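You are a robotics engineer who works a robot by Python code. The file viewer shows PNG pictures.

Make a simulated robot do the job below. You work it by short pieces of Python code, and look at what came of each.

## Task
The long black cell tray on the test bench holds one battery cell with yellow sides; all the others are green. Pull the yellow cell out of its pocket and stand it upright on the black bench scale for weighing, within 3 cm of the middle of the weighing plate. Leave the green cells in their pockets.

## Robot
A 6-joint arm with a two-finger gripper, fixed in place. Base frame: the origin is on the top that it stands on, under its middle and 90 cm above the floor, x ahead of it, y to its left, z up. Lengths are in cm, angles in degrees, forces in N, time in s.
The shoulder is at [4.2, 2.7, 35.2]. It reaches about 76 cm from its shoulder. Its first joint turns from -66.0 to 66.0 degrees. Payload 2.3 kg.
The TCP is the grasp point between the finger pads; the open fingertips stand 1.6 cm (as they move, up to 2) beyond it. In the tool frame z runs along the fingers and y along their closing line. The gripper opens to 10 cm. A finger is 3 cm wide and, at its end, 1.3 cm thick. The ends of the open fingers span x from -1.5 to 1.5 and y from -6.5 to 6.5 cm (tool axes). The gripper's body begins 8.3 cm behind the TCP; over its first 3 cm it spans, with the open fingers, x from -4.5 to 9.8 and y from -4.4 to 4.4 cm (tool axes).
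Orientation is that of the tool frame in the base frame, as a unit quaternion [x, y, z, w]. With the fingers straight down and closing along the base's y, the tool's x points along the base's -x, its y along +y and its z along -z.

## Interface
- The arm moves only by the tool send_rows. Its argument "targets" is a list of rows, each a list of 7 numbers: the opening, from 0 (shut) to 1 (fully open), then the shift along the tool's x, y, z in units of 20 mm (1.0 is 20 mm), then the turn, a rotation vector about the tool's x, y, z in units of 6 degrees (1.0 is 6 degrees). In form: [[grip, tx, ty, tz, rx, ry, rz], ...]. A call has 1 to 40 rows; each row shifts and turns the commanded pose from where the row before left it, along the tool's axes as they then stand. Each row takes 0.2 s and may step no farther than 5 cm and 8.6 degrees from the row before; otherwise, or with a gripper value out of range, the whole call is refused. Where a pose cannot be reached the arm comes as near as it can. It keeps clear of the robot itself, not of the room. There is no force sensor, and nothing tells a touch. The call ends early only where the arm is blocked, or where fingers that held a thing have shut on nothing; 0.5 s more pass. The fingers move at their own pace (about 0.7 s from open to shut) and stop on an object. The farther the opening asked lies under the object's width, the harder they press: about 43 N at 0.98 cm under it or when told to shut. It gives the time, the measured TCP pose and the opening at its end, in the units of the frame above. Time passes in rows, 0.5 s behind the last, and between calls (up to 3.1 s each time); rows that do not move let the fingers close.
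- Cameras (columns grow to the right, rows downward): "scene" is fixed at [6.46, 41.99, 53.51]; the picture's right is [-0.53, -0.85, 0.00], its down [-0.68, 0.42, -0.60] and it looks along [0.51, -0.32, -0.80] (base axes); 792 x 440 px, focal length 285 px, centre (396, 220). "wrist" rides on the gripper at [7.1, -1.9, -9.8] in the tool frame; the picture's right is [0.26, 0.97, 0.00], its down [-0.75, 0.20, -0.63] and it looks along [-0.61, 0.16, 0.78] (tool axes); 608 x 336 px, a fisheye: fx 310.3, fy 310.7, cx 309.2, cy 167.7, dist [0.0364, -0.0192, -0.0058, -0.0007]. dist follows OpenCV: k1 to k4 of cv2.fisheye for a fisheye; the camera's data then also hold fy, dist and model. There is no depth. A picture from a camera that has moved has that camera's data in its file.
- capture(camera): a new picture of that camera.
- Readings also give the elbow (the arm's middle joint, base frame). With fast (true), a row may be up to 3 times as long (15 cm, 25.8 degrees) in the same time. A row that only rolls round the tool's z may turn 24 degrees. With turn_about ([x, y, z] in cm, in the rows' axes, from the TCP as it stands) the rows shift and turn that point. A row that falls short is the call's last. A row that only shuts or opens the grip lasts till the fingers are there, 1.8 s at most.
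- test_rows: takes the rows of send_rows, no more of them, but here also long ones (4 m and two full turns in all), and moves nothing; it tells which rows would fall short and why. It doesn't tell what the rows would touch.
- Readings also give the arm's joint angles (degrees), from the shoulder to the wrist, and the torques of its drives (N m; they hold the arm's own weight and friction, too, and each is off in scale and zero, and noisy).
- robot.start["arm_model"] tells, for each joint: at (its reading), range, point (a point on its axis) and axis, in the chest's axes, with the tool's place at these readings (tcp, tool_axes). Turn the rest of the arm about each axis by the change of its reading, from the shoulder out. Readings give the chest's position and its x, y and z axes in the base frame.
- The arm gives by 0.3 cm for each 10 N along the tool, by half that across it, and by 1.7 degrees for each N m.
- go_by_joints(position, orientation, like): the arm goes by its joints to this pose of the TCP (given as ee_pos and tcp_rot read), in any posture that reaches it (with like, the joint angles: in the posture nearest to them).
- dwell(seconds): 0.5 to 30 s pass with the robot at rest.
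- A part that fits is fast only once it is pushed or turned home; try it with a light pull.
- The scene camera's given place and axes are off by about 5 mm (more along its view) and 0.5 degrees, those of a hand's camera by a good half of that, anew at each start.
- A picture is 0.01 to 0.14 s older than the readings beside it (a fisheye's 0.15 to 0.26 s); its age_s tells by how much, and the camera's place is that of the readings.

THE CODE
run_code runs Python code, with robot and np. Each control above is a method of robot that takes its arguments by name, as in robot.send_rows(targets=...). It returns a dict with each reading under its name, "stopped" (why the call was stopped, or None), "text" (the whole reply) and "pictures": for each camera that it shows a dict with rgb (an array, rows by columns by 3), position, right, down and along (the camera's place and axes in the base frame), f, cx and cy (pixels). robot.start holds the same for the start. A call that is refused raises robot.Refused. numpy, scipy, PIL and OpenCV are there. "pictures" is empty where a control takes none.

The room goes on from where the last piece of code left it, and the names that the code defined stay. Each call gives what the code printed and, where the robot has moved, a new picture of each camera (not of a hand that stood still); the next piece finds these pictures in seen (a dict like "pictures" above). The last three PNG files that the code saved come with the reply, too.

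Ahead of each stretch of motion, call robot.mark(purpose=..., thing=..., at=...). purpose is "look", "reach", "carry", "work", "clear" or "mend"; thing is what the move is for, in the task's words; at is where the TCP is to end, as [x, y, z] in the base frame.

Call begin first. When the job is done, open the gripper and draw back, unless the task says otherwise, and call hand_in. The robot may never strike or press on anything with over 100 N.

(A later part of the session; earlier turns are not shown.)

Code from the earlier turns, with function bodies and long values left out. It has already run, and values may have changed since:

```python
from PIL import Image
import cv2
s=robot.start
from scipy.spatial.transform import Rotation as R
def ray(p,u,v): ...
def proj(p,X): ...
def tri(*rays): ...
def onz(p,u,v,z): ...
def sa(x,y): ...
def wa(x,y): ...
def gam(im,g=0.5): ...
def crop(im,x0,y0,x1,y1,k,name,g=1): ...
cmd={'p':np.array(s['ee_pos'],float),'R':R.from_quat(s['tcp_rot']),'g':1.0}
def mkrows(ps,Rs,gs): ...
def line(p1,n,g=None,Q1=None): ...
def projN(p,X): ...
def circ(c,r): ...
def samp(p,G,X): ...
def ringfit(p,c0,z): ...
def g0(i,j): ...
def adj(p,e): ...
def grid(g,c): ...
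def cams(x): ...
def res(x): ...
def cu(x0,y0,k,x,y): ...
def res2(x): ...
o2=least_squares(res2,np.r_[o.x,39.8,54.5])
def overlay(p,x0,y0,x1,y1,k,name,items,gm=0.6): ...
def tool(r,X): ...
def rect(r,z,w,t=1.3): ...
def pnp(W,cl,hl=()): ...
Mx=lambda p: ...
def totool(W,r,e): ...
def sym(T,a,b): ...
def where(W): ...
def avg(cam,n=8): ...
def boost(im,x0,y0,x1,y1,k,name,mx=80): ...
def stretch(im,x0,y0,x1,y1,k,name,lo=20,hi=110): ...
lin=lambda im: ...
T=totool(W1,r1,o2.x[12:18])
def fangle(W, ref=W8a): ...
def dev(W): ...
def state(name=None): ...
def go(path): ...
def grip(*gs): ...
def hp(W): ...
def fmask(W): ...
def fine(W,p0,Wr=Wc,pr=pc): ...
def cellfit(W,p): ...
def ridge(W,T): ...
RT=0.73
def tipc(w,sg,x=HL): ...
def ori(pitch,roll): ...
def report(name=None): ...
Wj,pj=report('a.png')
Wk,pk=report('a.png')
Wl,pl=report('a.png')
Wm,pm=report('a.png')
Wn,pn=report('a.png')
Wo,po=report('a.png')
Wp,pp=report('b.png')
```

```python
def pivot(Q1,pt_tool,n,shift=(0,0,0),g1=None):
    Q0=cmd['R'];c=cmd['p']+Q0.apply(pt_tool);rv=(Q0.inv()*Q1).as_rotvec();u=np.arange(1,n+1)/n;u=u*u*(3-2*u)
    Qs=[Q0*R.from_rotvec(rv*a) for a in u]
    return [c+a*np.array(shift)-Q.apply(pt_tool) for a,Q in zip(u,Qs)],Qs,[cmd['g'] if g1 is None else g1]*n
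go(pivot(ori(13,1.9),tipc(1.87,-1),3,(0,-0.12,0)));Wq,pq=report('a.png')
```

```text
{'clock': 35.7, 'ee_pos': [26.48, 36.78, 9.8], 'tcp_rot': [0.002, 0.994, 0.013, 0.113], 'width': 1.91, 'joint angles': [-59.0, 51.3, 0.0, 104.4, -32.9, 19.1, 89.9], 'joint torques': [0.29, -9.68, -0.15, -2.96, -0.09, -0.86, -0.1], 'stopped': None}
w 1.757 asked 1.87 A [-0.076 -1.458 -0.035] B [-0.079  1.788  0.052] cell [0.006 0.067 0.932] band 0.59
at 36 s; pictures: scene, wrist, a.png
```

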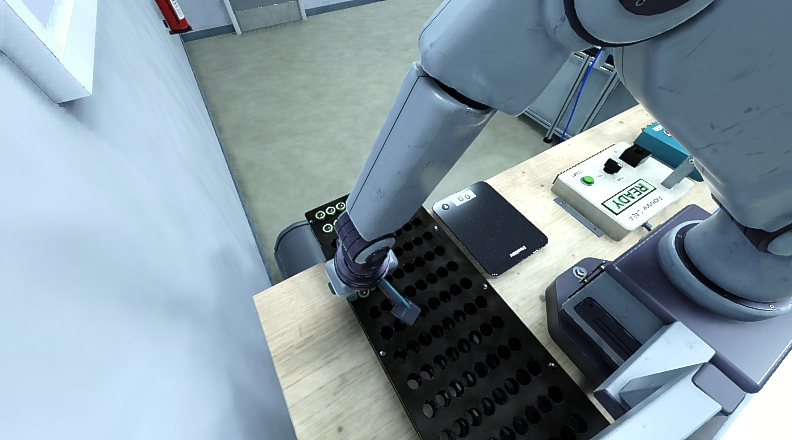

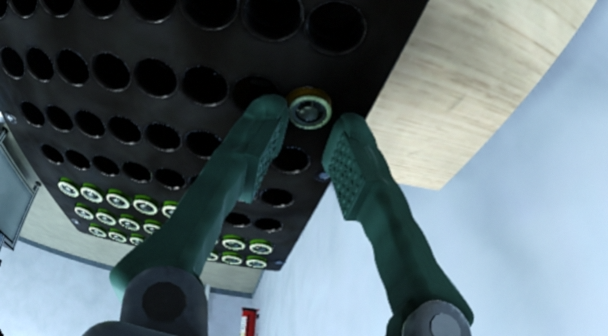

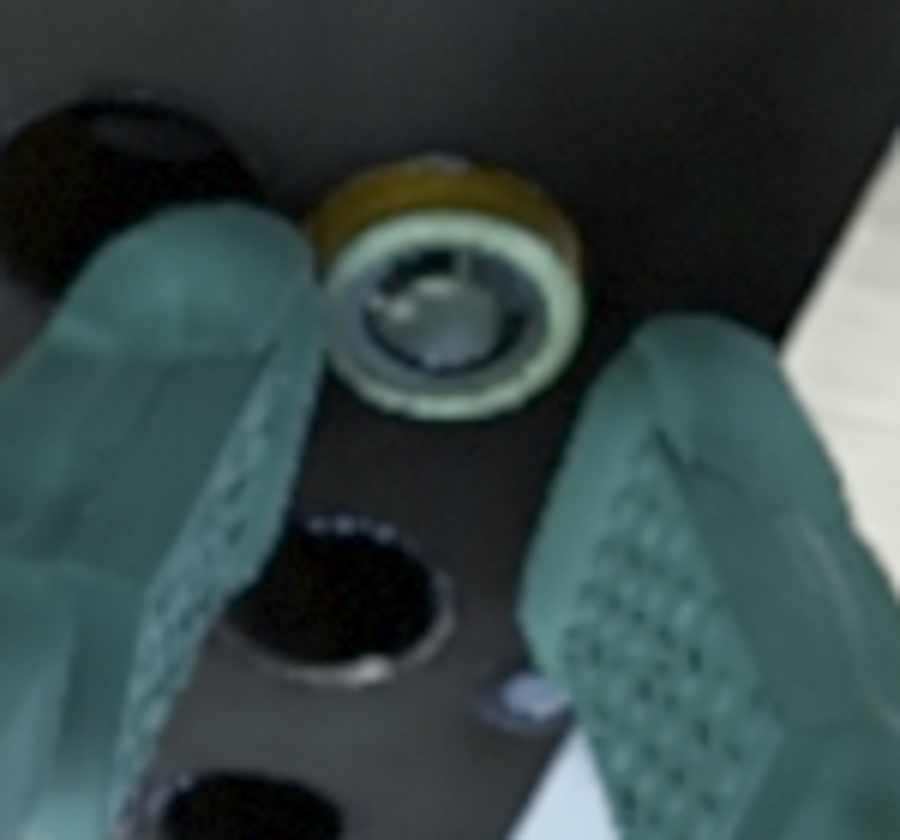

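```python
go(([cmd['p'],cmd['p']+[0,-.2,0]],[cmd['R']]*2,[.143,.143]));Wr,pr_=report('a.png')
```

```text
{'clock': 36.5, 'ee_pos': [26.48, 36.57, 9.9], 'tcp_rot': [0.002, 0.993, 0.015, 0.115], 'width': 1.65, 'joint angles': [-59.0, 51.2, 0.0, 104.9, -34.4, 18.7, 91.3], 'joint torques': [-0.56, -11.84, -0.16, -2.56, 0.06, -1.22, -0.05], 'stopped': None}
w 1.423 asked 1.43 A [-0.089 -1.442 -0.034] B [-0.089  1.47   0.03 ] cell [0.001 0.063 0.929] band 0.6
at 37 s; pictures: scene, wrist, a.png
```

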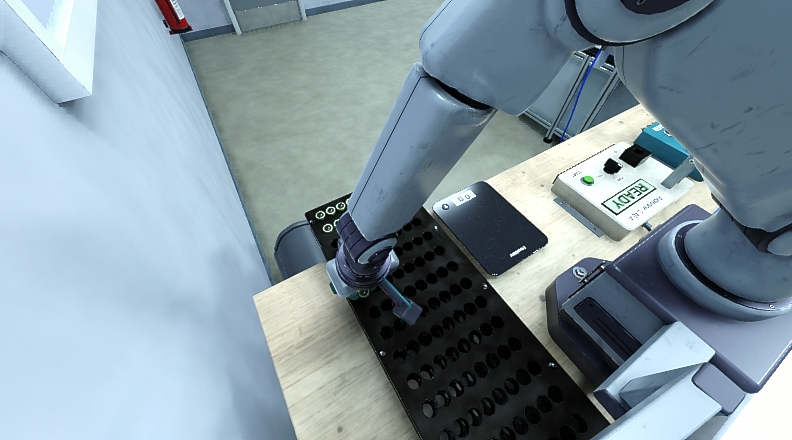

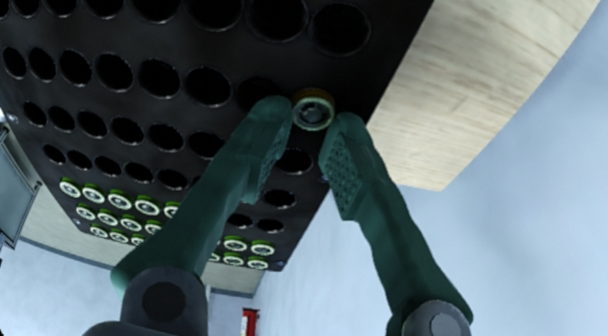

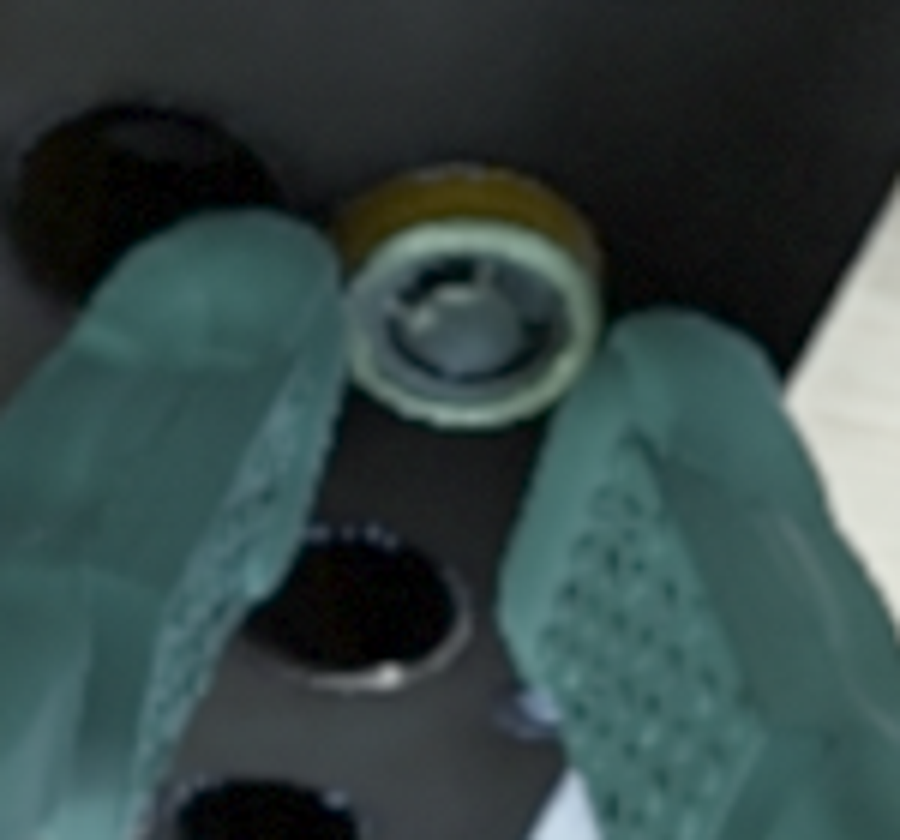

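```python
robot.mark(purpose='work',thing='yellow cell',at=(cmd['p']+[0,-.18,1.15]).tolist())
p0=cmd['p'].copy()
ps=[p0+d for d in np.array([[0,-.1,0],[0,-.18,.04],[0,-.18,.15],[0,-.18,.35],[0,-.18,.65],[0,-.18,.95],[0,-.18,1.15]])]
go((ps,[cmd['R']]*7,[.143]*7));Ws,ps_=report('a.png')
```

```text
{'clock': 38.4, 'ee_pos': [26.54, 36.49, 10.9], 'tcp_rot': [0.002, 0.993, 0.018, 0.115], 'width': 1.41, 'joint angles': [-58.7, 49.2, 0.0, 106.0, -32.9, 19.0, 89.6], 'joint torques': [0.12, -12.19, -0.16, -2.38, 0.02, 0.06, -0.13], 'stopped': None}
w 1.259 asked 1.43 A [-0.002 -1.566  0.946] B [0.002 1.182 1.033] cell [ 0.014 -0.063  0.936] band 0.57
at 38 s; pictures: scene, wrist, a.png
```

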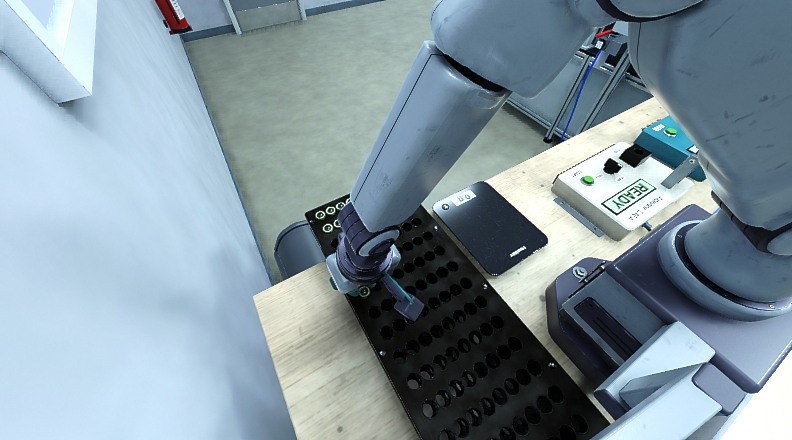

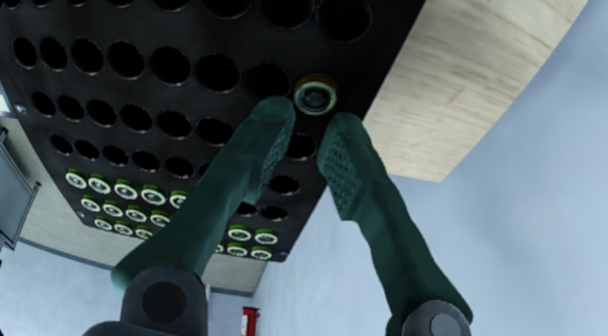

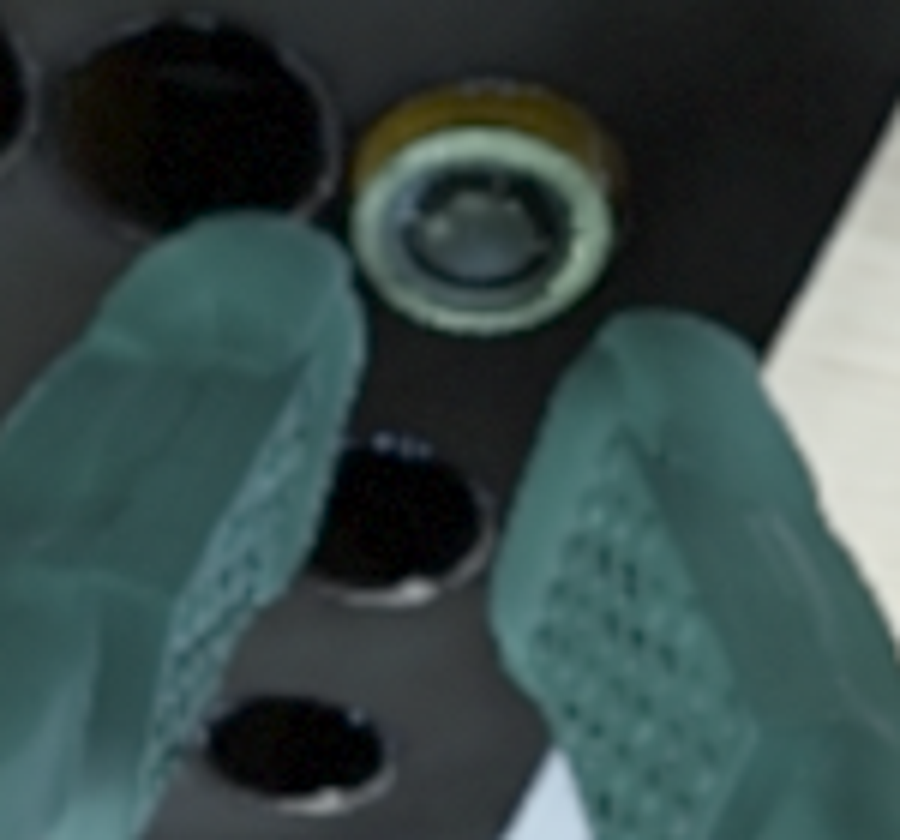

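```python
PQ=cmd['p']+[0,.38,-1.15];print(PQ)
robot.mark(purpose='mend',thing='yellow cell',at=PQ.tolist())
go(line(PQ+[0,-.18,0],5,.187));_=report()
```

```text
[26.51843204 36.94697866  9.6947199 ]
{'clock': 39.5, 'ee_pos': [26.46, 36.67, 9.97], 'tcp_rot': [0.002, 0.993, 0.018, 0.115], 'width': 1.91, 'joint angles': [-59.0, 51.1, 0.0, 105.1, -34.8, 18.3, 91.9], 'joint torques': [-1.4, -8.88, -0.11, -1.6, 0.24, -0.67, -0.02], 'stopped': None}
w 1.762 asked 1.87 A [-0.068 -1.577 -0.072] B [-0.067  1.674  0.029] cell [0.028 0.012 0.927] band 0.65
at 40 s; pictures: scene, wrist
```

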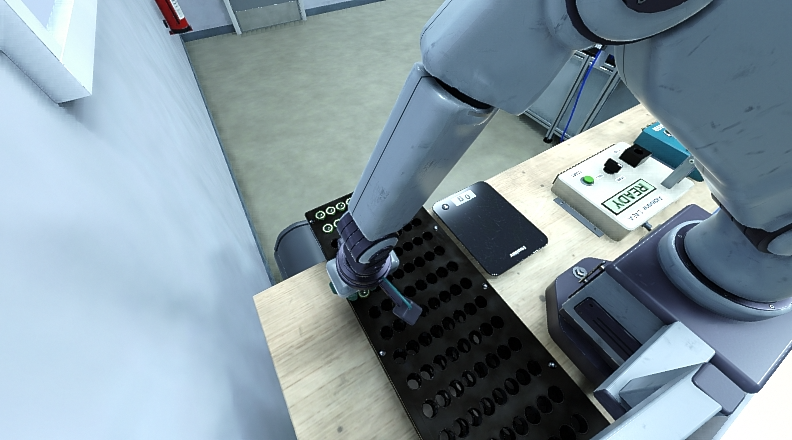

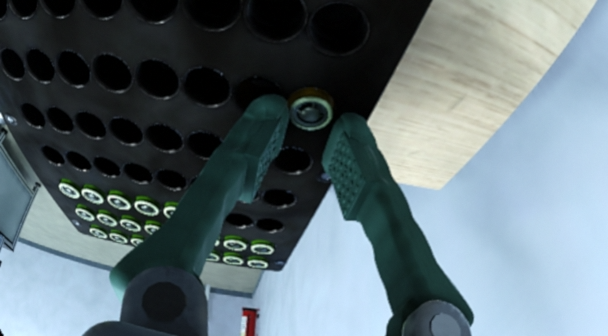

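```python
p0=cmd['p'].copy()
go(pivot(ori(13,2.3),tipc(1.87,-1),2,(-0.03,0.16,0)));print(cmd['p']-p0)
go(([cmd['p'],cmd['p']+[-.02,-.2,0]],[cmd['R']]*2,[.143,.143]));_=report()
robot.mark(purpose='work',thing='yellow cell',at=(cmd['p']+[0,0,.35]).tolist())
go(line(cmd['p']+[0,0,.35],3));Wt,pt_=report('a.png');print(cmd['p'])
```

```text
{'clock': 40.1, 'ee_pos': [26.46, 36.7, 9.97], 'tcp_rot': [0.002, 0.993, 0.016, 0.113], 'width': 1.97, 'joint angles': [-58.9, 51.2, 0.0, 104.8, -33.5, 18.6, 90.5], 'joint torques': [-1.87, -9.69, -0.15, -2.37, 0.6, -1.59, -0.03], 'stopped': None}
[-0.03        0.15071189  0.01139589]
{'clock': 41.1, 'ee_pos': [26.47, 36.6, 9.86], 'tcp_rot': [0.002, 0.993, 0.017, 0.113], 'width': 1.66, 'joint angles': [-58.9, 51.1, 0.0, 105.1, -34.0, 18.3, 90.9], 'joint torques': [-1.21, -8.65, -0.14, -2.64, 0.12, -1.26, 0.0], 'stopped': None}
w 1.455 asked 1.43 A [-0.099 -1.49  -0.05 ] B [-0.099  1.454  0.032] cell [0.032 0.041 0.932] band 0.67
{'clock': 41.9, 'ee_pos': [26.37, 36.55, 10.07], 'tcp_rot': [0.002, 0.993, 0.018, 0.112], 'width': 1.47, 'joint angles': [-58.8, 50.8, 0.0, 105.3, -33.4, 18.4, 90.4], 'joint torques': [-0.83, -13.41, -0.14, -2.92, 0.05, -0.97, -0.09], 'stopped': None}
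w 1.401 asked 1.43 A [-0.109 -1.448  0.104] B [-0.104  1.441  0.197] cell [0.021 0.096 0.942] band 0.64
[26.46843204 36.71769055 10.05611579]
at 42 s; pictures: scene, wrist, a.png
```

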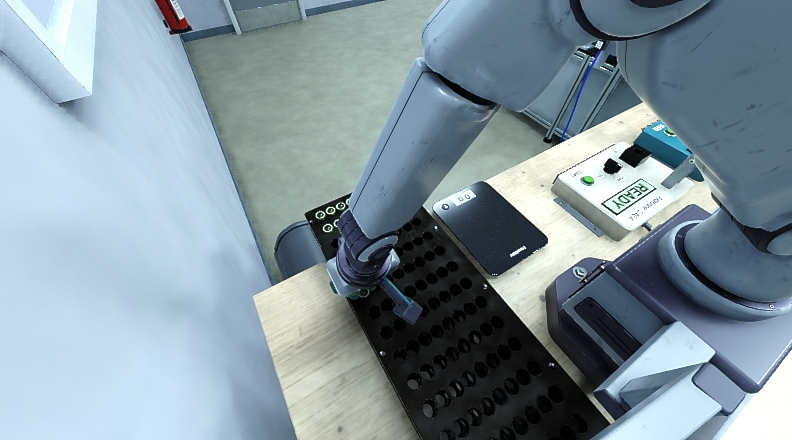

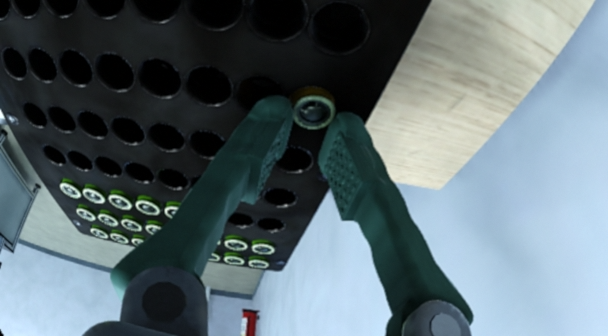

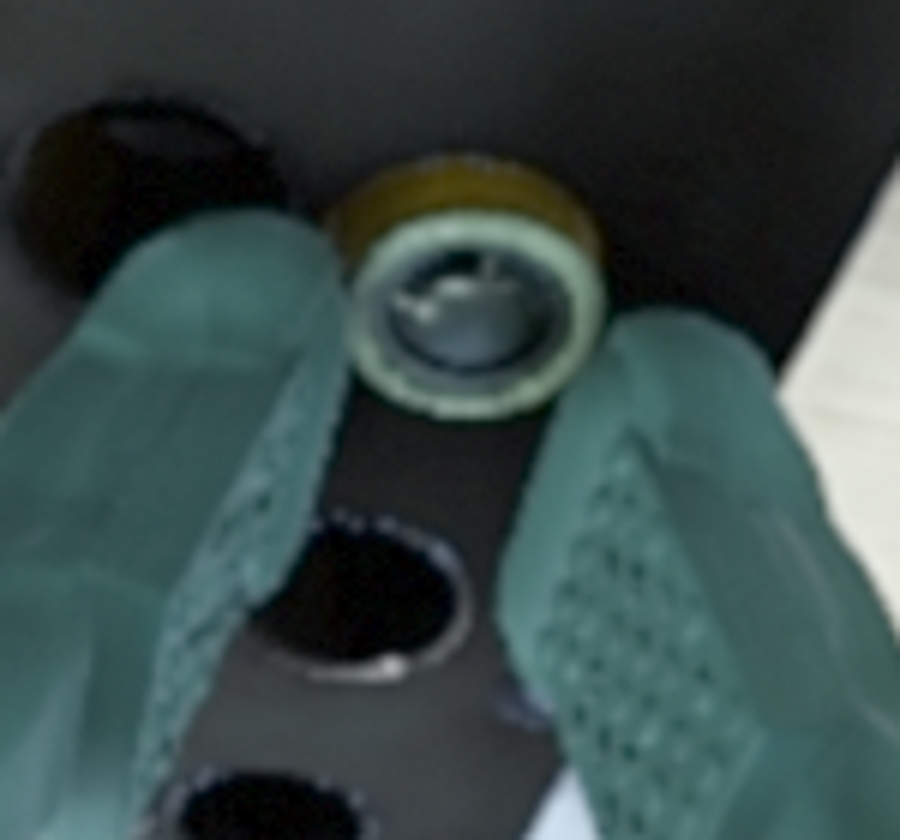

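```python
for n,W in(('j',Wj),('k',Wk),('l',Wl),('m',Wm),('n',Wn),('o',Wo),('p',Wp),('q',Wq),('r',Wr),('_',_[0]),('t',Wt)):
    print(n,fangle(W,Ws))
Wu,pu=_
ims=[gam(W['rgb'][80:150,262:372],.55) for W in(Wr,Ws,Wu,Wt)]
im=np.vstack([np.hstack(ims[:2]),np.hstack(ims[2:])]);im=cv2.resize(im,None,fx=7,fy=7,interpolation=cv2.INTER_CUBIC)
im[::35,::5]=255;im[::5,::35]=255
Image.fromarray(im).save('a.png')
```

```text
j (array([0.245, 0.276]), np.float64(0.521))
k (array([0.245, 0.258]), np.float64(0.503))
l (array([0.276, 0.289]), np.float64(0.565))
m (array([0.254, 0.263]), np.float64(0.516))
n (array([0.245, 0.285]), np.float64(0.53))
o (array([0.254, 0.28 ]), np.float64(0.534))
p (array([0.263, 0.285]), np.float64(0.547))
q (array([0.258, 0.263]), np.float64(0.521))
r (array([0.071, 0.102]), np.float64(0.174))
_ (array([0.089, 0.12 ]), np.float64(0.209))
t (array([0.062, 0.085]), np.float64(0.147))
at 42 s; pictures: a.png
```

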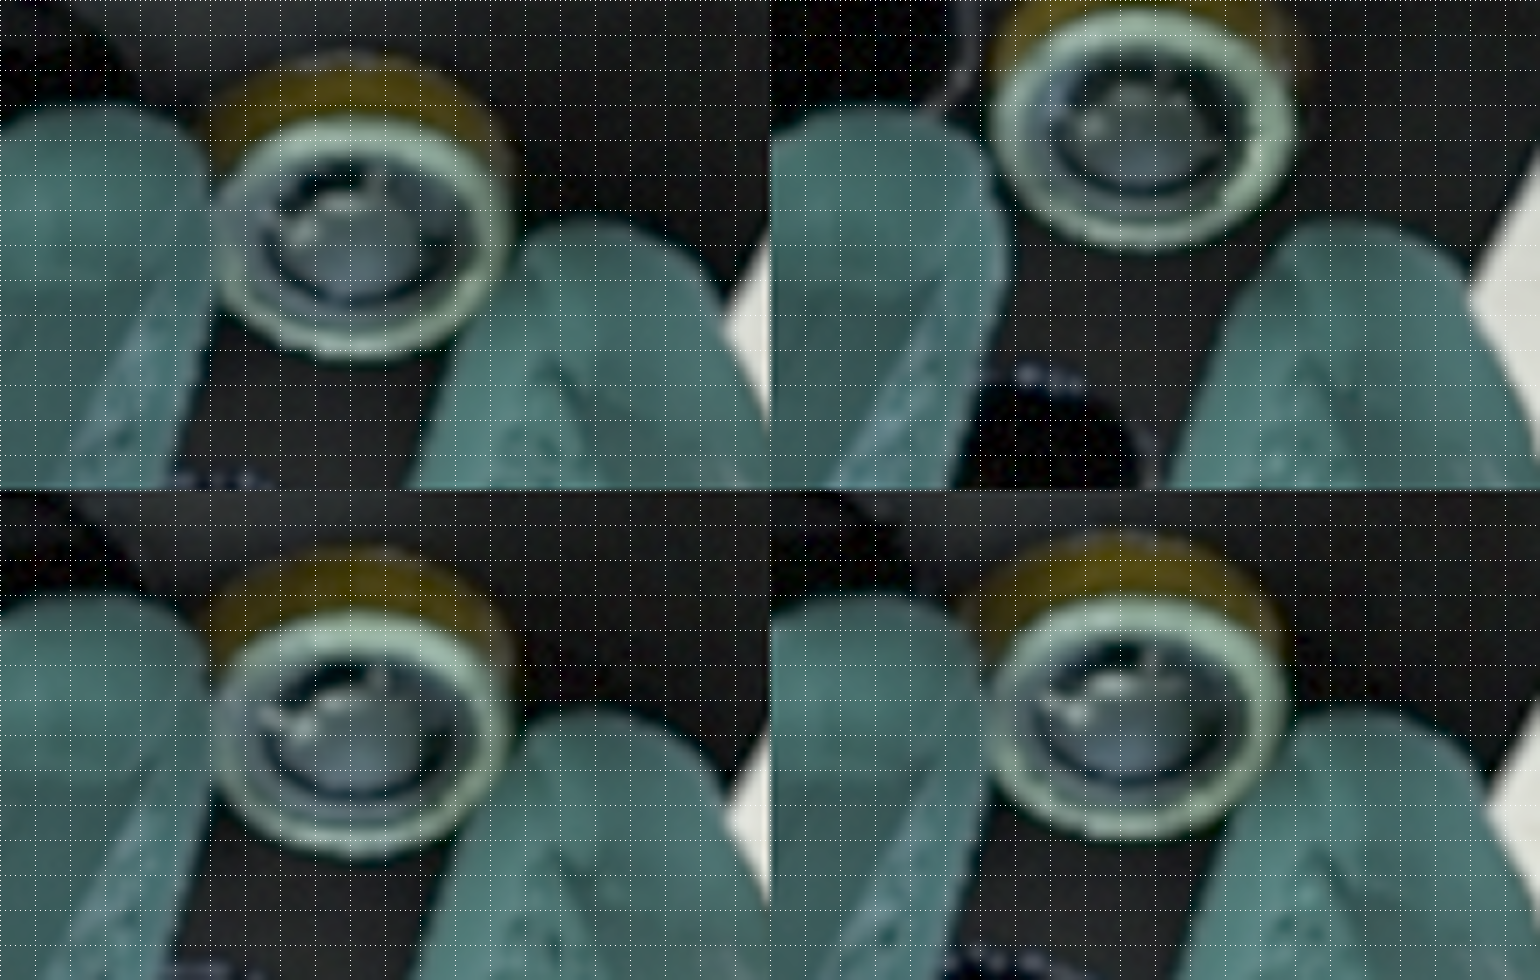

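```python
r=robot.dwell(seconds=.5);print({k:r[k] for k in('clock','ee_pos','width','joint angles','joint torques')})
Wv,pv=report('a.png');print(fangle(Wv,Ws))
```

```text
{'clock': 42.5, 'ee_pos': [26.36, 36.57, 10.08], 'width': 1.47, 'joint angles': [-58.9, 50.8, 0.0, 105.3, -33.4, 18.3, 90.5], 'joint torques': [-0.48, -12.64, -0.16, -3.04, -0.03, -0.89, -0.07]}
w 1.348 asked 1.43 A [-0.129 -1.406  0.123] B [-0.123  1.431  0.213] cell [-0.015  0.079  0.944] band 0.61
(array([0.045, 0.062]), np.float64(0.107))
at 43 s; pictures: scene, wrist, a.png
```

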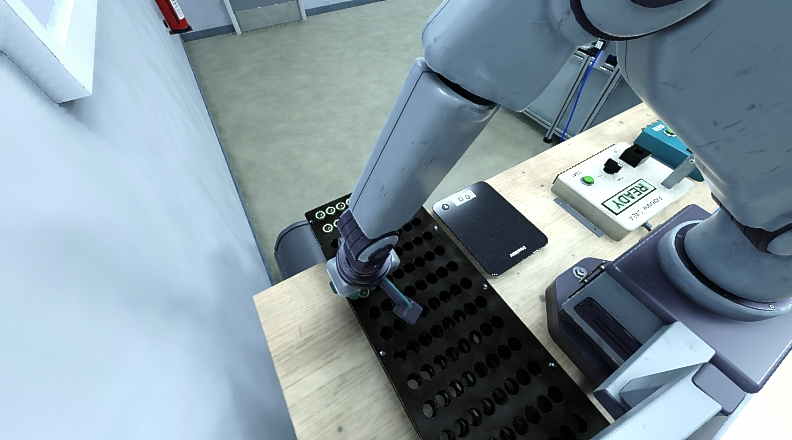

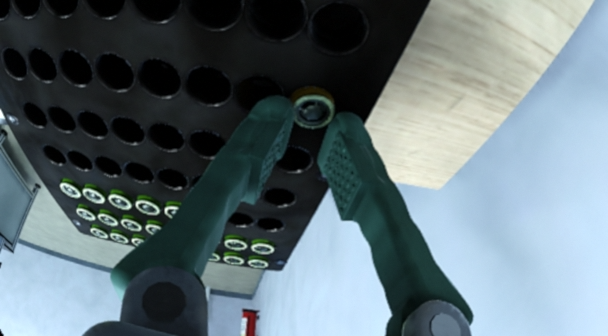

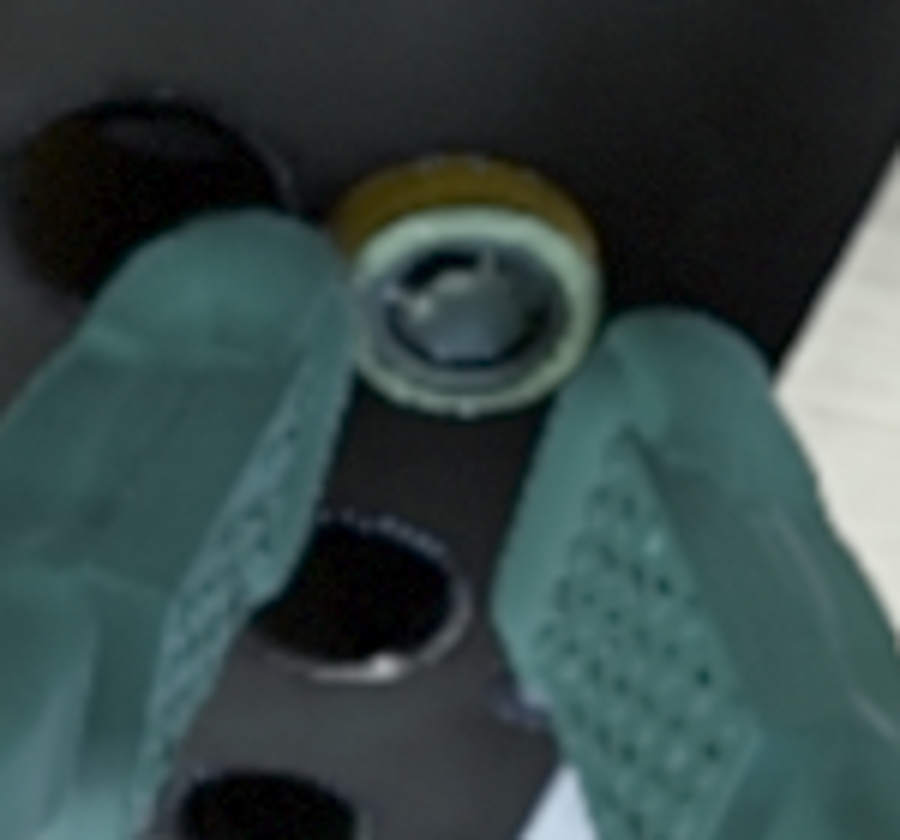

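```python
AM=s['arm_model']
def fk(q):
    pts=np.array(AM['point'],float);ax=np.array(AM['axis'],float);tcp=np.array(AM['tcp'],float)+[0,0,-1.5]
    for i in range(7):
        if np.linalg.norm(ax[i])<.5: continue
        Rr=R.from_rotvec(ax[i]*np.radians(q[i]-AM['at'][i]));c=pts[i].copy()
        pts[i+1:]=Rr.apply(pts[i+1:]-c)+c if i<6 else pts[i+1:];ax[i+1:]=Rr.apply(ax[i+1:]) if i<6 else ax[i+1:];tcp=Rr.apply(tcp-c)+c
    return tcp,np.cross(ax,tcp-pts)/100
def force(q,tq,t0=(-0.05,-11.9,-.14,-2.2,0.02,-0.02,-.12)):
    _,J=fk(q);w=1/np.array([.3,.6,1,.3,.12,.12,1]);d=np.array(tq)-t0
    f=np.linalg.lstsq(J*w[:,None],d*w,rcond=None)[0];return f.round(1),(d-J@f).round(2)
L={'k':([-58.1,50.4,0,107.8,-38.6,14.1,95.5],[-0.35,-6.71,-0.17,-1.46,0.01,-0.38,-0.04]),
'l':([-58.3,50.6,0,107.1,-37.1,15.1,94.1],[-2.05,-10.52,-0.16,-3.8,0.35,-2.14,-0.05]),
'm':([-58.3,50.4,0,107.5,-37.5,14.6,94.4],[0.29,-12.27,-0.13,-2.68,0.01,-0.86,-0.12]),
'o':([-58.3,50.4,0,107.1,-36.7,14.8,93.7],[-0.09,-8.69,-0.07,-2.42,-0.1,-0.78,-0.07]),
'p':([-58.4,50.5,0,106.7,-35.9,15.4,92.9],[-1.01,-8.97,-0.19,-4.04,-0.05,-2.05,-0.07]),
'q':([-59,51.3,0,104.4,-32.9,19.1,89.9],[0.29,-9.68,-0.15,-2.96,-0.09,-0.86,-0.1]),
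'r':([-59,51.2,0,104.9,-34.4,18.7,91.3],[-0.56,-11.84,-0.16,-2.56,0.06,-1.22,-0.05]),
'u':([-58.9,51.1,0,105.1,-34,18.3,90.9],[-1.21,-8.65,-0.14,-2.64,0.12,-1.26,0]),
't':([-58.8,50.8,0,105.3,-33.4,18.4,90.4],[-0.83,-13.41,-0.14,-2.92,0.05,-0.97,-0.09]),
'v':([-58.9,50.8,0,105.3,-33.4,18.3,90.5],[-0.48,-12.64,-0.16,-3.04,-0.03,-0.89,-0.07])}
for k,(q,t_) in L.items(): print(k,*force(q,t_))
print(fk(L['v'][0])[1].round(3))
```

```text
k [  1.7   2.8 -14.6] [-0.16  0.21 -0.03 -0.11 -0.1   0.05  0.08]
l [  0.2   9.3 -10.2] [ 0.4  -0.57 -0.02  0.3   0.23 -0.14  0.07]
m [ 2.1  3.2 -3.7] [ 0.42 -0.83  0.01  0.6   0.07 -0.2  -0.  ]
o [  2.9   4.1 -11.6] [-0.01 -0.12  0.07  0.14 -0.1  -0.03  0.05]
p [  4.    9.6 -14.9] [ 0.14 -0.36 -0.05  0.28 -0.02 -0.09  0.05]
q [ 3.7  3.9 -9.2] [ 0.03 -0.09 -0.01  0.06  0.   -0.02  0.02]
r [ 0.9  4.5 -5.5] [ 0.36 -0.99 -0.02  0.68  0.02 -0.2   0.07]
u [  1.    5.7 -11.9] [ 0.01 -0.08  0.    0.07 -0.02 -0.02  0.12]
t [-0.3  3.5  0.1] [ 0.26 -0.74  0.    0.52  0.01 -0.15  0.03]
v [ 0.9  3.4 -1.6] [ 0.16 -0.5  -0.02  0.37 -0.02 -0.11  0.05]
[[ 0.367 -0.267  0.   ]
 [-0.138 -0.228 -0.402]
 [-0.     0.     0.   ]
 [-0.224 -0.371 -0.155]
 [-0.07   0.    -0.016]
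 [ 0.002 -0.228 -0.008]
 [ 0.     0.     0.   ]]
at 43 s; pictures: none, as the robot has not moved
```

```python
T0_=np.array((-0.05,-12.0,-.14,-2.2,0.02,-0.02,-.12))
LOG=[]
def report(name=None,r=None):
    W=avg('wrist',2);p=adj(W,o2.x[12:18]);p['position']=p['position']+[-.17,.12,-.12]
    p,t=fine(W,p);p,t=fine(W,p);Q=Mx(p)@Mx(T).T;o_=p['position']-Q@T['position'];w=1.36+fangle(W,Ws)[1]
    q,h=cellfit(W,p);ref=np.array([25.62,36.55,7.86])
    d=dict(W=W,p=p,w=w,A=o_+Q@tipc(w,-1)-ref-[0,0,RT],B=o_+Q@tipc(w,1)-ref-[0,0,RT],cell=q[:2]-ref[:2],band=h,r=r)
    if r is not None: d['F']=force(r['joint angles'],r['joint torques'],T0_)[0]
    print('cmd',cmd['p'].round(2),'w',round(w,3),r and r['width'],'A',d['A'].round(3),'B',d['B'].round(3),'cell',d['cell'].round(3),'band',round(h,2),'F',d.get('F'),r and r['joint torques'],r and r['stopped'])
    if name: crop(W['rgb'],235,60,385,200,6,name,0.6)
    LOG.append(d);return d
def go(path,hold=0):
    path=tuple(list(a)+[a[-1]]*hold for a in path)
    r=robot.send_rows(targets=mkrows(*path));cmd.update(p=np.array(path[0][-1],float),R=path[1][-1],g=path[2][-1]);return r
robot.mark(purpose='mend',thing='yellow cell',at=PQ.tolist())
d=report(r=go(line(PQ+[0,-.22,0.01],3,.187),1))
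```

```text
cmd [26.52 36.73  9.7 ] w 1.858 1.88 A [-0.045 -1.558 -0.077] B [-0.036  1.788  0.05 ] cell [0.035 0.05 ] band 0.61 F [ 1.3  2.1 -9. ] [-0.15, -8.96, -0.15, -1.94, 0.09, -0.4, -0.11] None
at 44 s; pictures: scene, wrist
```

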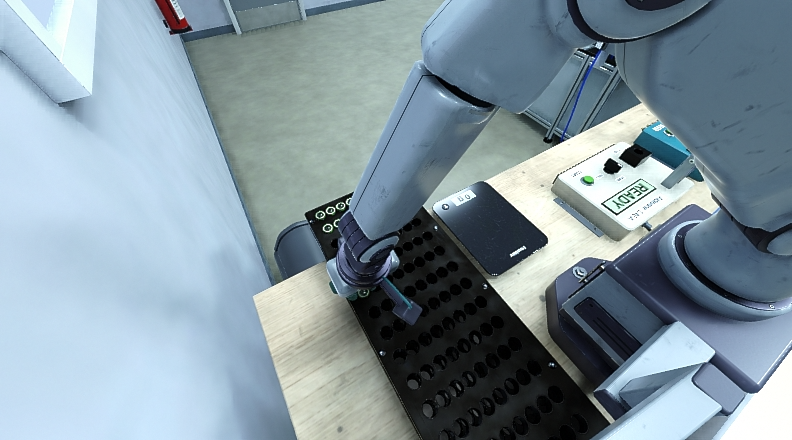

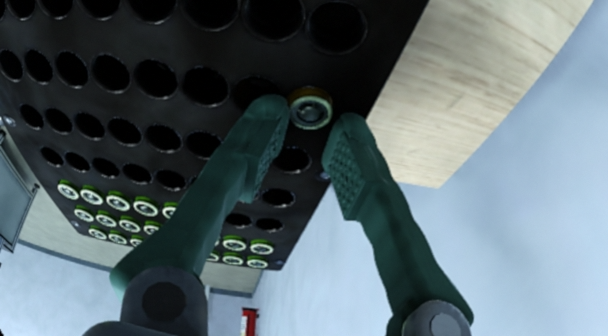

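```python
d=report(r=go(([cmd['p'],cmd['p']+[-.04,-.14,0]],[cmd['R']]*2,[.143,.143]),1))
if d['w']>1.5:
    robot.mark(purpose='work',thing='yellow cell',at=(cmd['p']+[0,0,.6]).tolist())
    w0=d['w']
    for i in range(7):
        F=d['F'];d=report('a.png',go(line(cmd['p']+[np.clip(-F[0]/60,-.08,.08),np.clip(-F[1]/60,-.08,.08),.09],1),1))
        if d['w']<w0-.07: break
```

```text
cmd [26.48 36.59  9.7 ] w 1.507 1.64 A [-0.055 -1.557 -0.073] B [-0.05   1.438  0.034] cell [0.029 0.015] band 0.6 F [ -0.7   3.9 -10.4] [-1.21, -8.99, -0.12, -1.59, 0.21, -0.93, -0.02] None
cmd [26.49 36.52  9.79] w 1.511 1.62 A [-0.14  -1.575 -0.058] B [-0.136  1.424  0.056] cell [-0.057  0.003] band 0.53 F [ 1.9  1.3 -6. ] [0.28, -9.99, -0.15, -2.35, 0.05, -0.21, -0.13] None
cmd [26.46 36.5   9.88] w 1.498 1.62 A [-0.15  -1.564 -0.059] B [-0.147  1.422  0.057] cell [-0.07   0.008] band 0.53 F [ 1.4  0.5 -3.1] [0.18, -10.98, -0.15, -2.16, -0.22, -0.07, -0.07] None
cmd [26.44 36.49  9.97] w 1.342 1.4 A [-0.205 -1.552  0.141] B [-0.2    1.278  0.251] cell [-0.085 -0.028] band 0.52 F [ 0.7  0.1 -2.1] [0.1, -10.95, -0.16, -2.31, 0.04, 0.05, -0.13] None
at 46 s; pictures: scene, wrist, a.png
```

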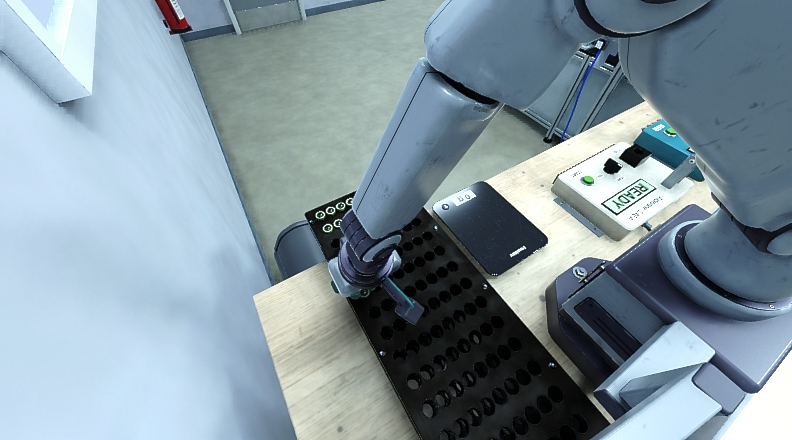

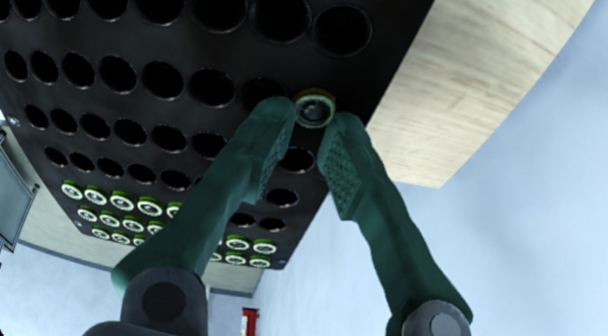

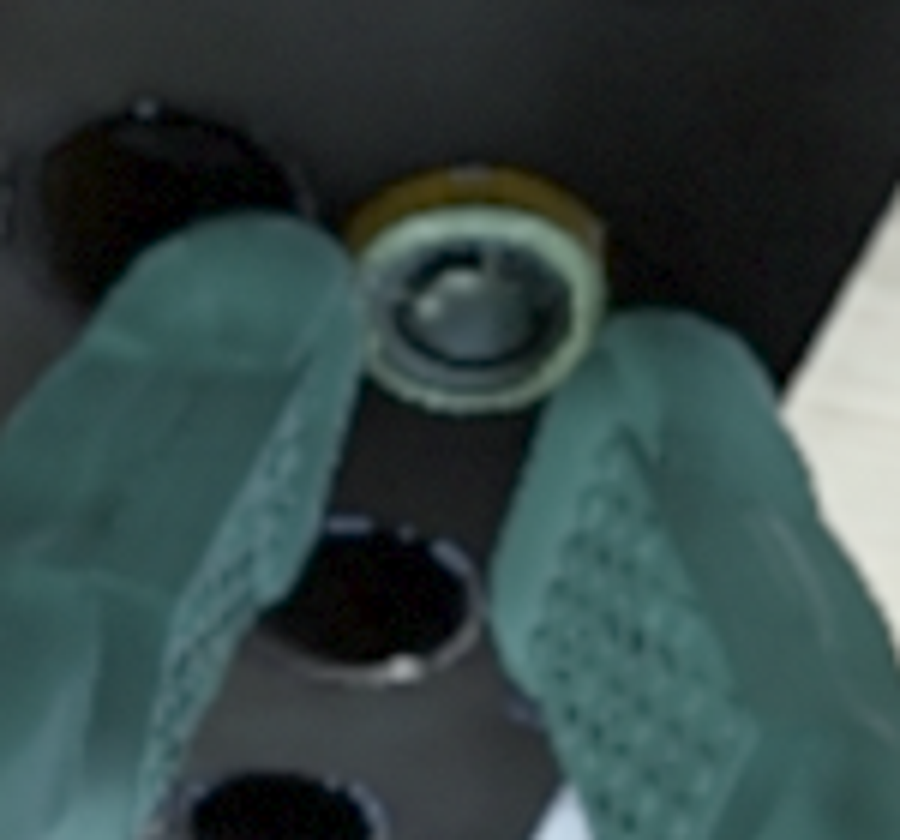

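```python
robot.mark(purpose='mend',thing='yellow cell',at=PQ.tolist())
AC=PQ+[0,-.22,0.01]+ori(13,2.3).apply(tipc(1.87,-1))   # commanded place of the low tip at the last seat
def seatpose(pitch,roll,dA,w=1.87): Q=ori(pitch,roll);return AC+dA-Q.apply(tipc(w,-1)),Q
p1_,Q=seatpose(13,0,[-.08,-.1,0])
d=report('a.png',go(line(p1_,4,.187,Q),1))
```

```text
cmd [26.44 36.68  9.64] w 1.845 1.84 A [-0.196 -1.672 -0.054] B [-0.191  1.662 -0.038] cell [ 0.056 -0.03 ] band 0.59 F [ 1.1  1.6 -7.8] [-0.08, -9.33, -0.12, -1.83, 0.08, -0.36, -0.14] None
at 48 s; pictures: scene, wrist, a.png
```

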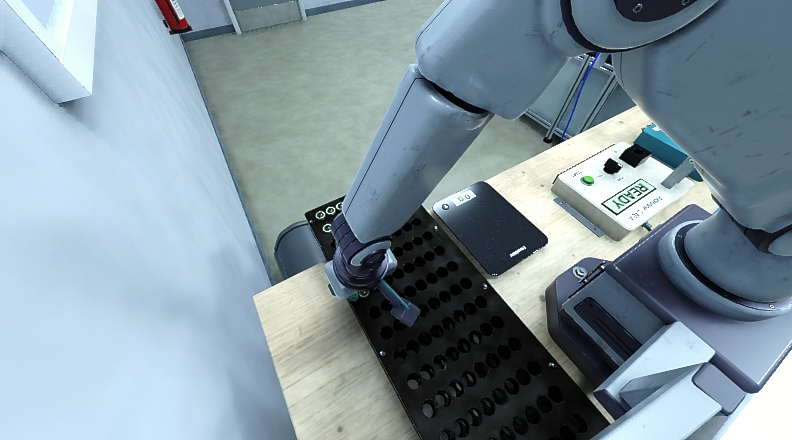

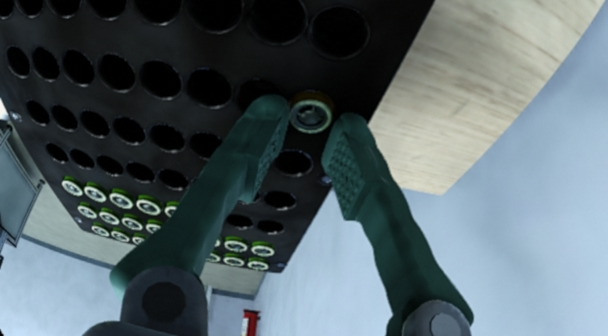

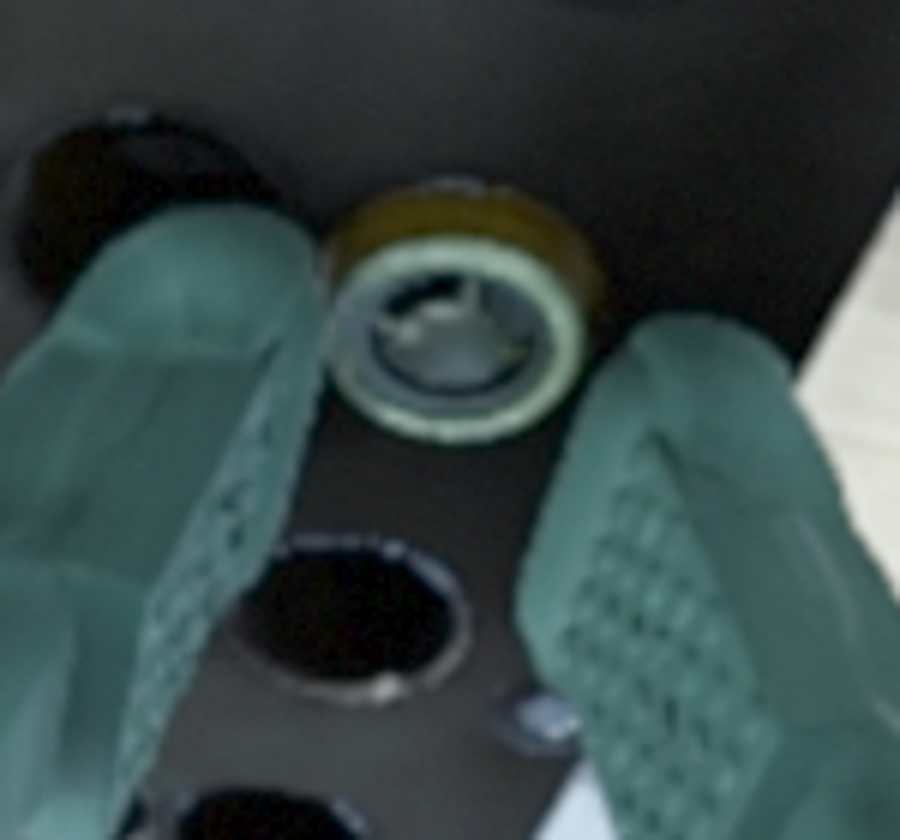

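```python
p1_,Q=seatpose(13,1.5,[0.02,-.1,0.02])
d=report('a.png',go(([cmd['p']+[0.03,0,.3],p1_+[0,0,.35],p1_+[0,0,.15],p1_],[cmd['R'],Q,Q,Q],[.187]*4),1))
```

```text
cmd [26.54 36.65  9.7 ] w 1.858 1.86 A [-0.04  -1.675 -0.01 ] B [-0.033  1.672  0.067] cell [ 0.04  -0.069] band 0.62 F [ 1.6  0.8 -2.7] [0.13, -11.24, -0.1, -2.4, -0.24, -0.18, -0.07] None
at 49 s; pictures: scene, wrist, a.png
```

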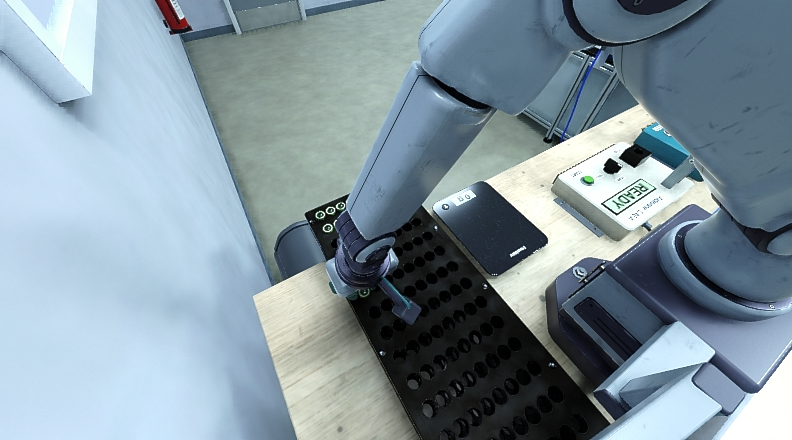

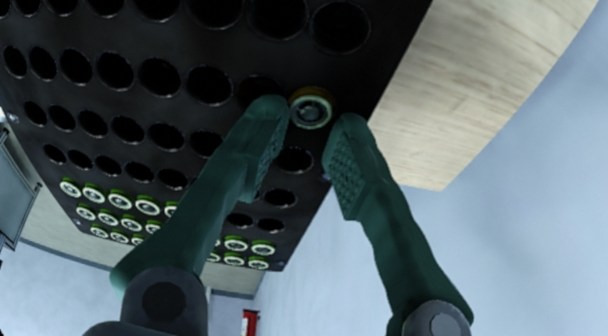

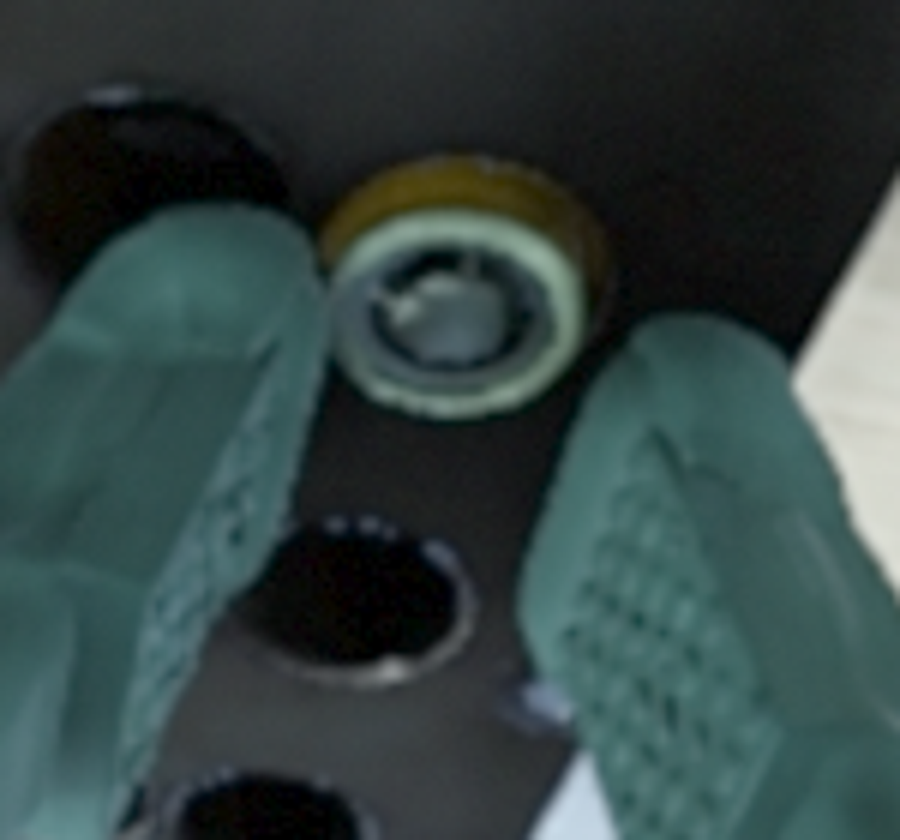

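```python
d=report('a.png',go(line(cmd['p']+[-.05,-.01,-.22],2),1))
```

```text
cmd [26.49 36.64  9.48] w 1.863 1.86 A [-0.004 -1.668 -0.117] B [ 0.005  1.684 -0.043] cell [ 0.026 -0.049] band 0.65 F [  1.8   2.3 -12.4] [-0.02, -7.69, -0.19, -1.57, 0.1, -0.44, -0.11] None
at 49 s; pictures: scene, wrist, a.png
```

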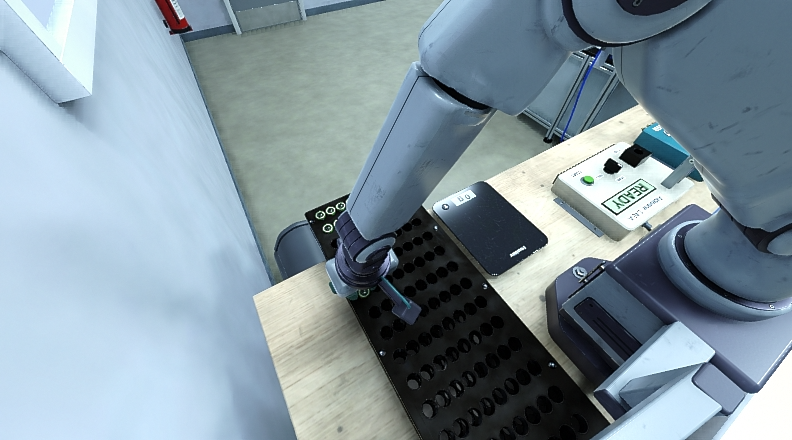

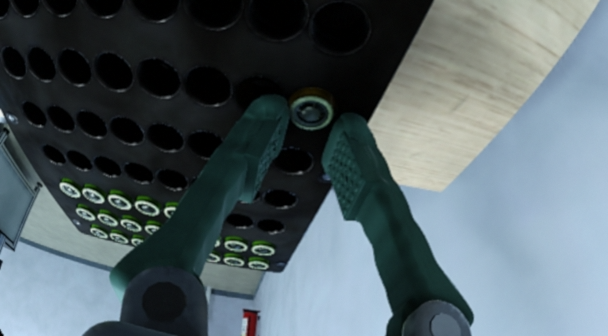

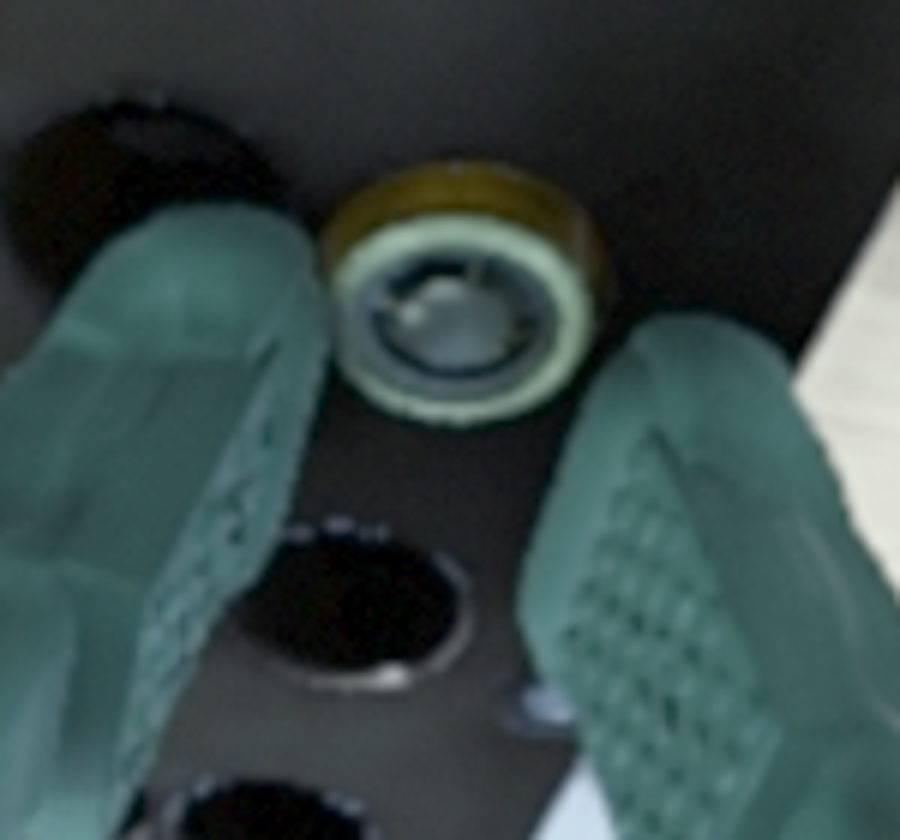

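```python
d=report(r=go(pivot(ori(13,1.9),tipc(1.87,-1),1,(0,0,0.05)),1))
d=report('a.png',go(([cmd['p'],cmd['p']+[-.02,-.12,0]],[cmd['R']]*2,[.149,.149]),1))
def unload(d,n=8):
    robot.mark(purpose='work',thing='yellow cell',at=(cmd['p']+[0,0,.7]).tolist())
    w0=d['w']
    for i in range(n):
        F=d['F']-[.7,.1,0];d=report('b.png',go(line(cmd['p']+[np.clip(-F[0]/80,-.06,.06),np.clip(-F[1]/80,-.06,.06),.1],1),1))
        if d['w']<w0-.07 or d['A'][2]>.3: break
    return d
if d['w']>1.52: d=unload(d)
```

```text
cmd [26.49 36.63  9.54] w 1.854 1.86 A [-0.011 -1.662 -0.116] B [-0.001  1.681 -0.039] cell [ 0.026 -0.042] band 0.65 F [ -0.7   2.9 -10.1] [-1.0, -8.84, -0.14, -1.32, 0.22, -0.71, -0.03] None
cmd [26.47 36.51  9.54] w 1.587 1.68 A [-0.009 -1.668 -0.12 ] B [-0.006  1.407 -0.029] cell [ 0.036 -0.07 ] band 0.63 F [-1.   3.1 -9.8] [-1.17, -8.71, -0.12, -1.58, 0.28, -0.68, -0.03] None
cmd [26.49 36.47  9.64] w 1.587 1.68 A [-0.015 -1.669 -0.114] B [-0.013  1.407 -0.023] cell [ 0.035 -0.068] band 0.63 F [-0.4  2.9 -7.5] [-0.89, -9.97, -0.13, -1.73, 0.12, -0.72, -0.03] None
cmd [26.5  36.43  9.74] w 1.578 1.68 A [ 0.019 -1.705 -0.117] B [ 0.025  1.362 -0.016] cell [ 0.062 -0.111] band 0.6 F [ 0.3 -0.3 -0.7] [-0.05, -11.28, -0.16, -2.27, -0.06, 0.15, -0.07] None
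cmd [26.51 36.44  9.84] w 1.569 1.68 A [ 0.019 -1.694 -0.048] B [0.027 1.363 0.052] cell [ 0.117 -0.089] band 0.66 F [ 0.6 -0.4  0.1] [0.19, -12.17, -0.12, -2.01, -0.19, 0.03, -0.09] None
cmd [26.51 36.45  9.94] w 1.578 1.68 A [ 0.02  -1.7    0.042] B [0.029 1.367 0.144] cell [ 0.193 -0.072] band 0.68 F [ 0.7 -0.3  0. ] [0.24, -12.14, -0.18, -2.13, -0.13, 0.02, -0.11] None
cmd [26.51 36.45 10.04] w 1.56 1.61 A [ 0.01  -1.687  0.133] B [0.019 1.362 0.233] cell [ 0.252 -0.047] band 0.67 F [ 0.7 -0.3 -0. ] [0.22, -12.06, -0.1, -2.14, -0.14, 0.04, -0.1] None
cmd [26.51 36.46 10.14] w 1.476 1.49 A [ 0.002 -1.664  0.253] B [0.01  1.3   0.349] cell [ 0.045 -0.094] band 0.58 F [ 0.8  0.1 -0.9] [0.16, -11.87, -0.15, -2.14, -0.1, -0.07, -0.1] stopped in row 2: the held thing left the tool; the commanded pose is now the measured one
at 54 s; pictures: scene, wrist, a.png, b.png
```

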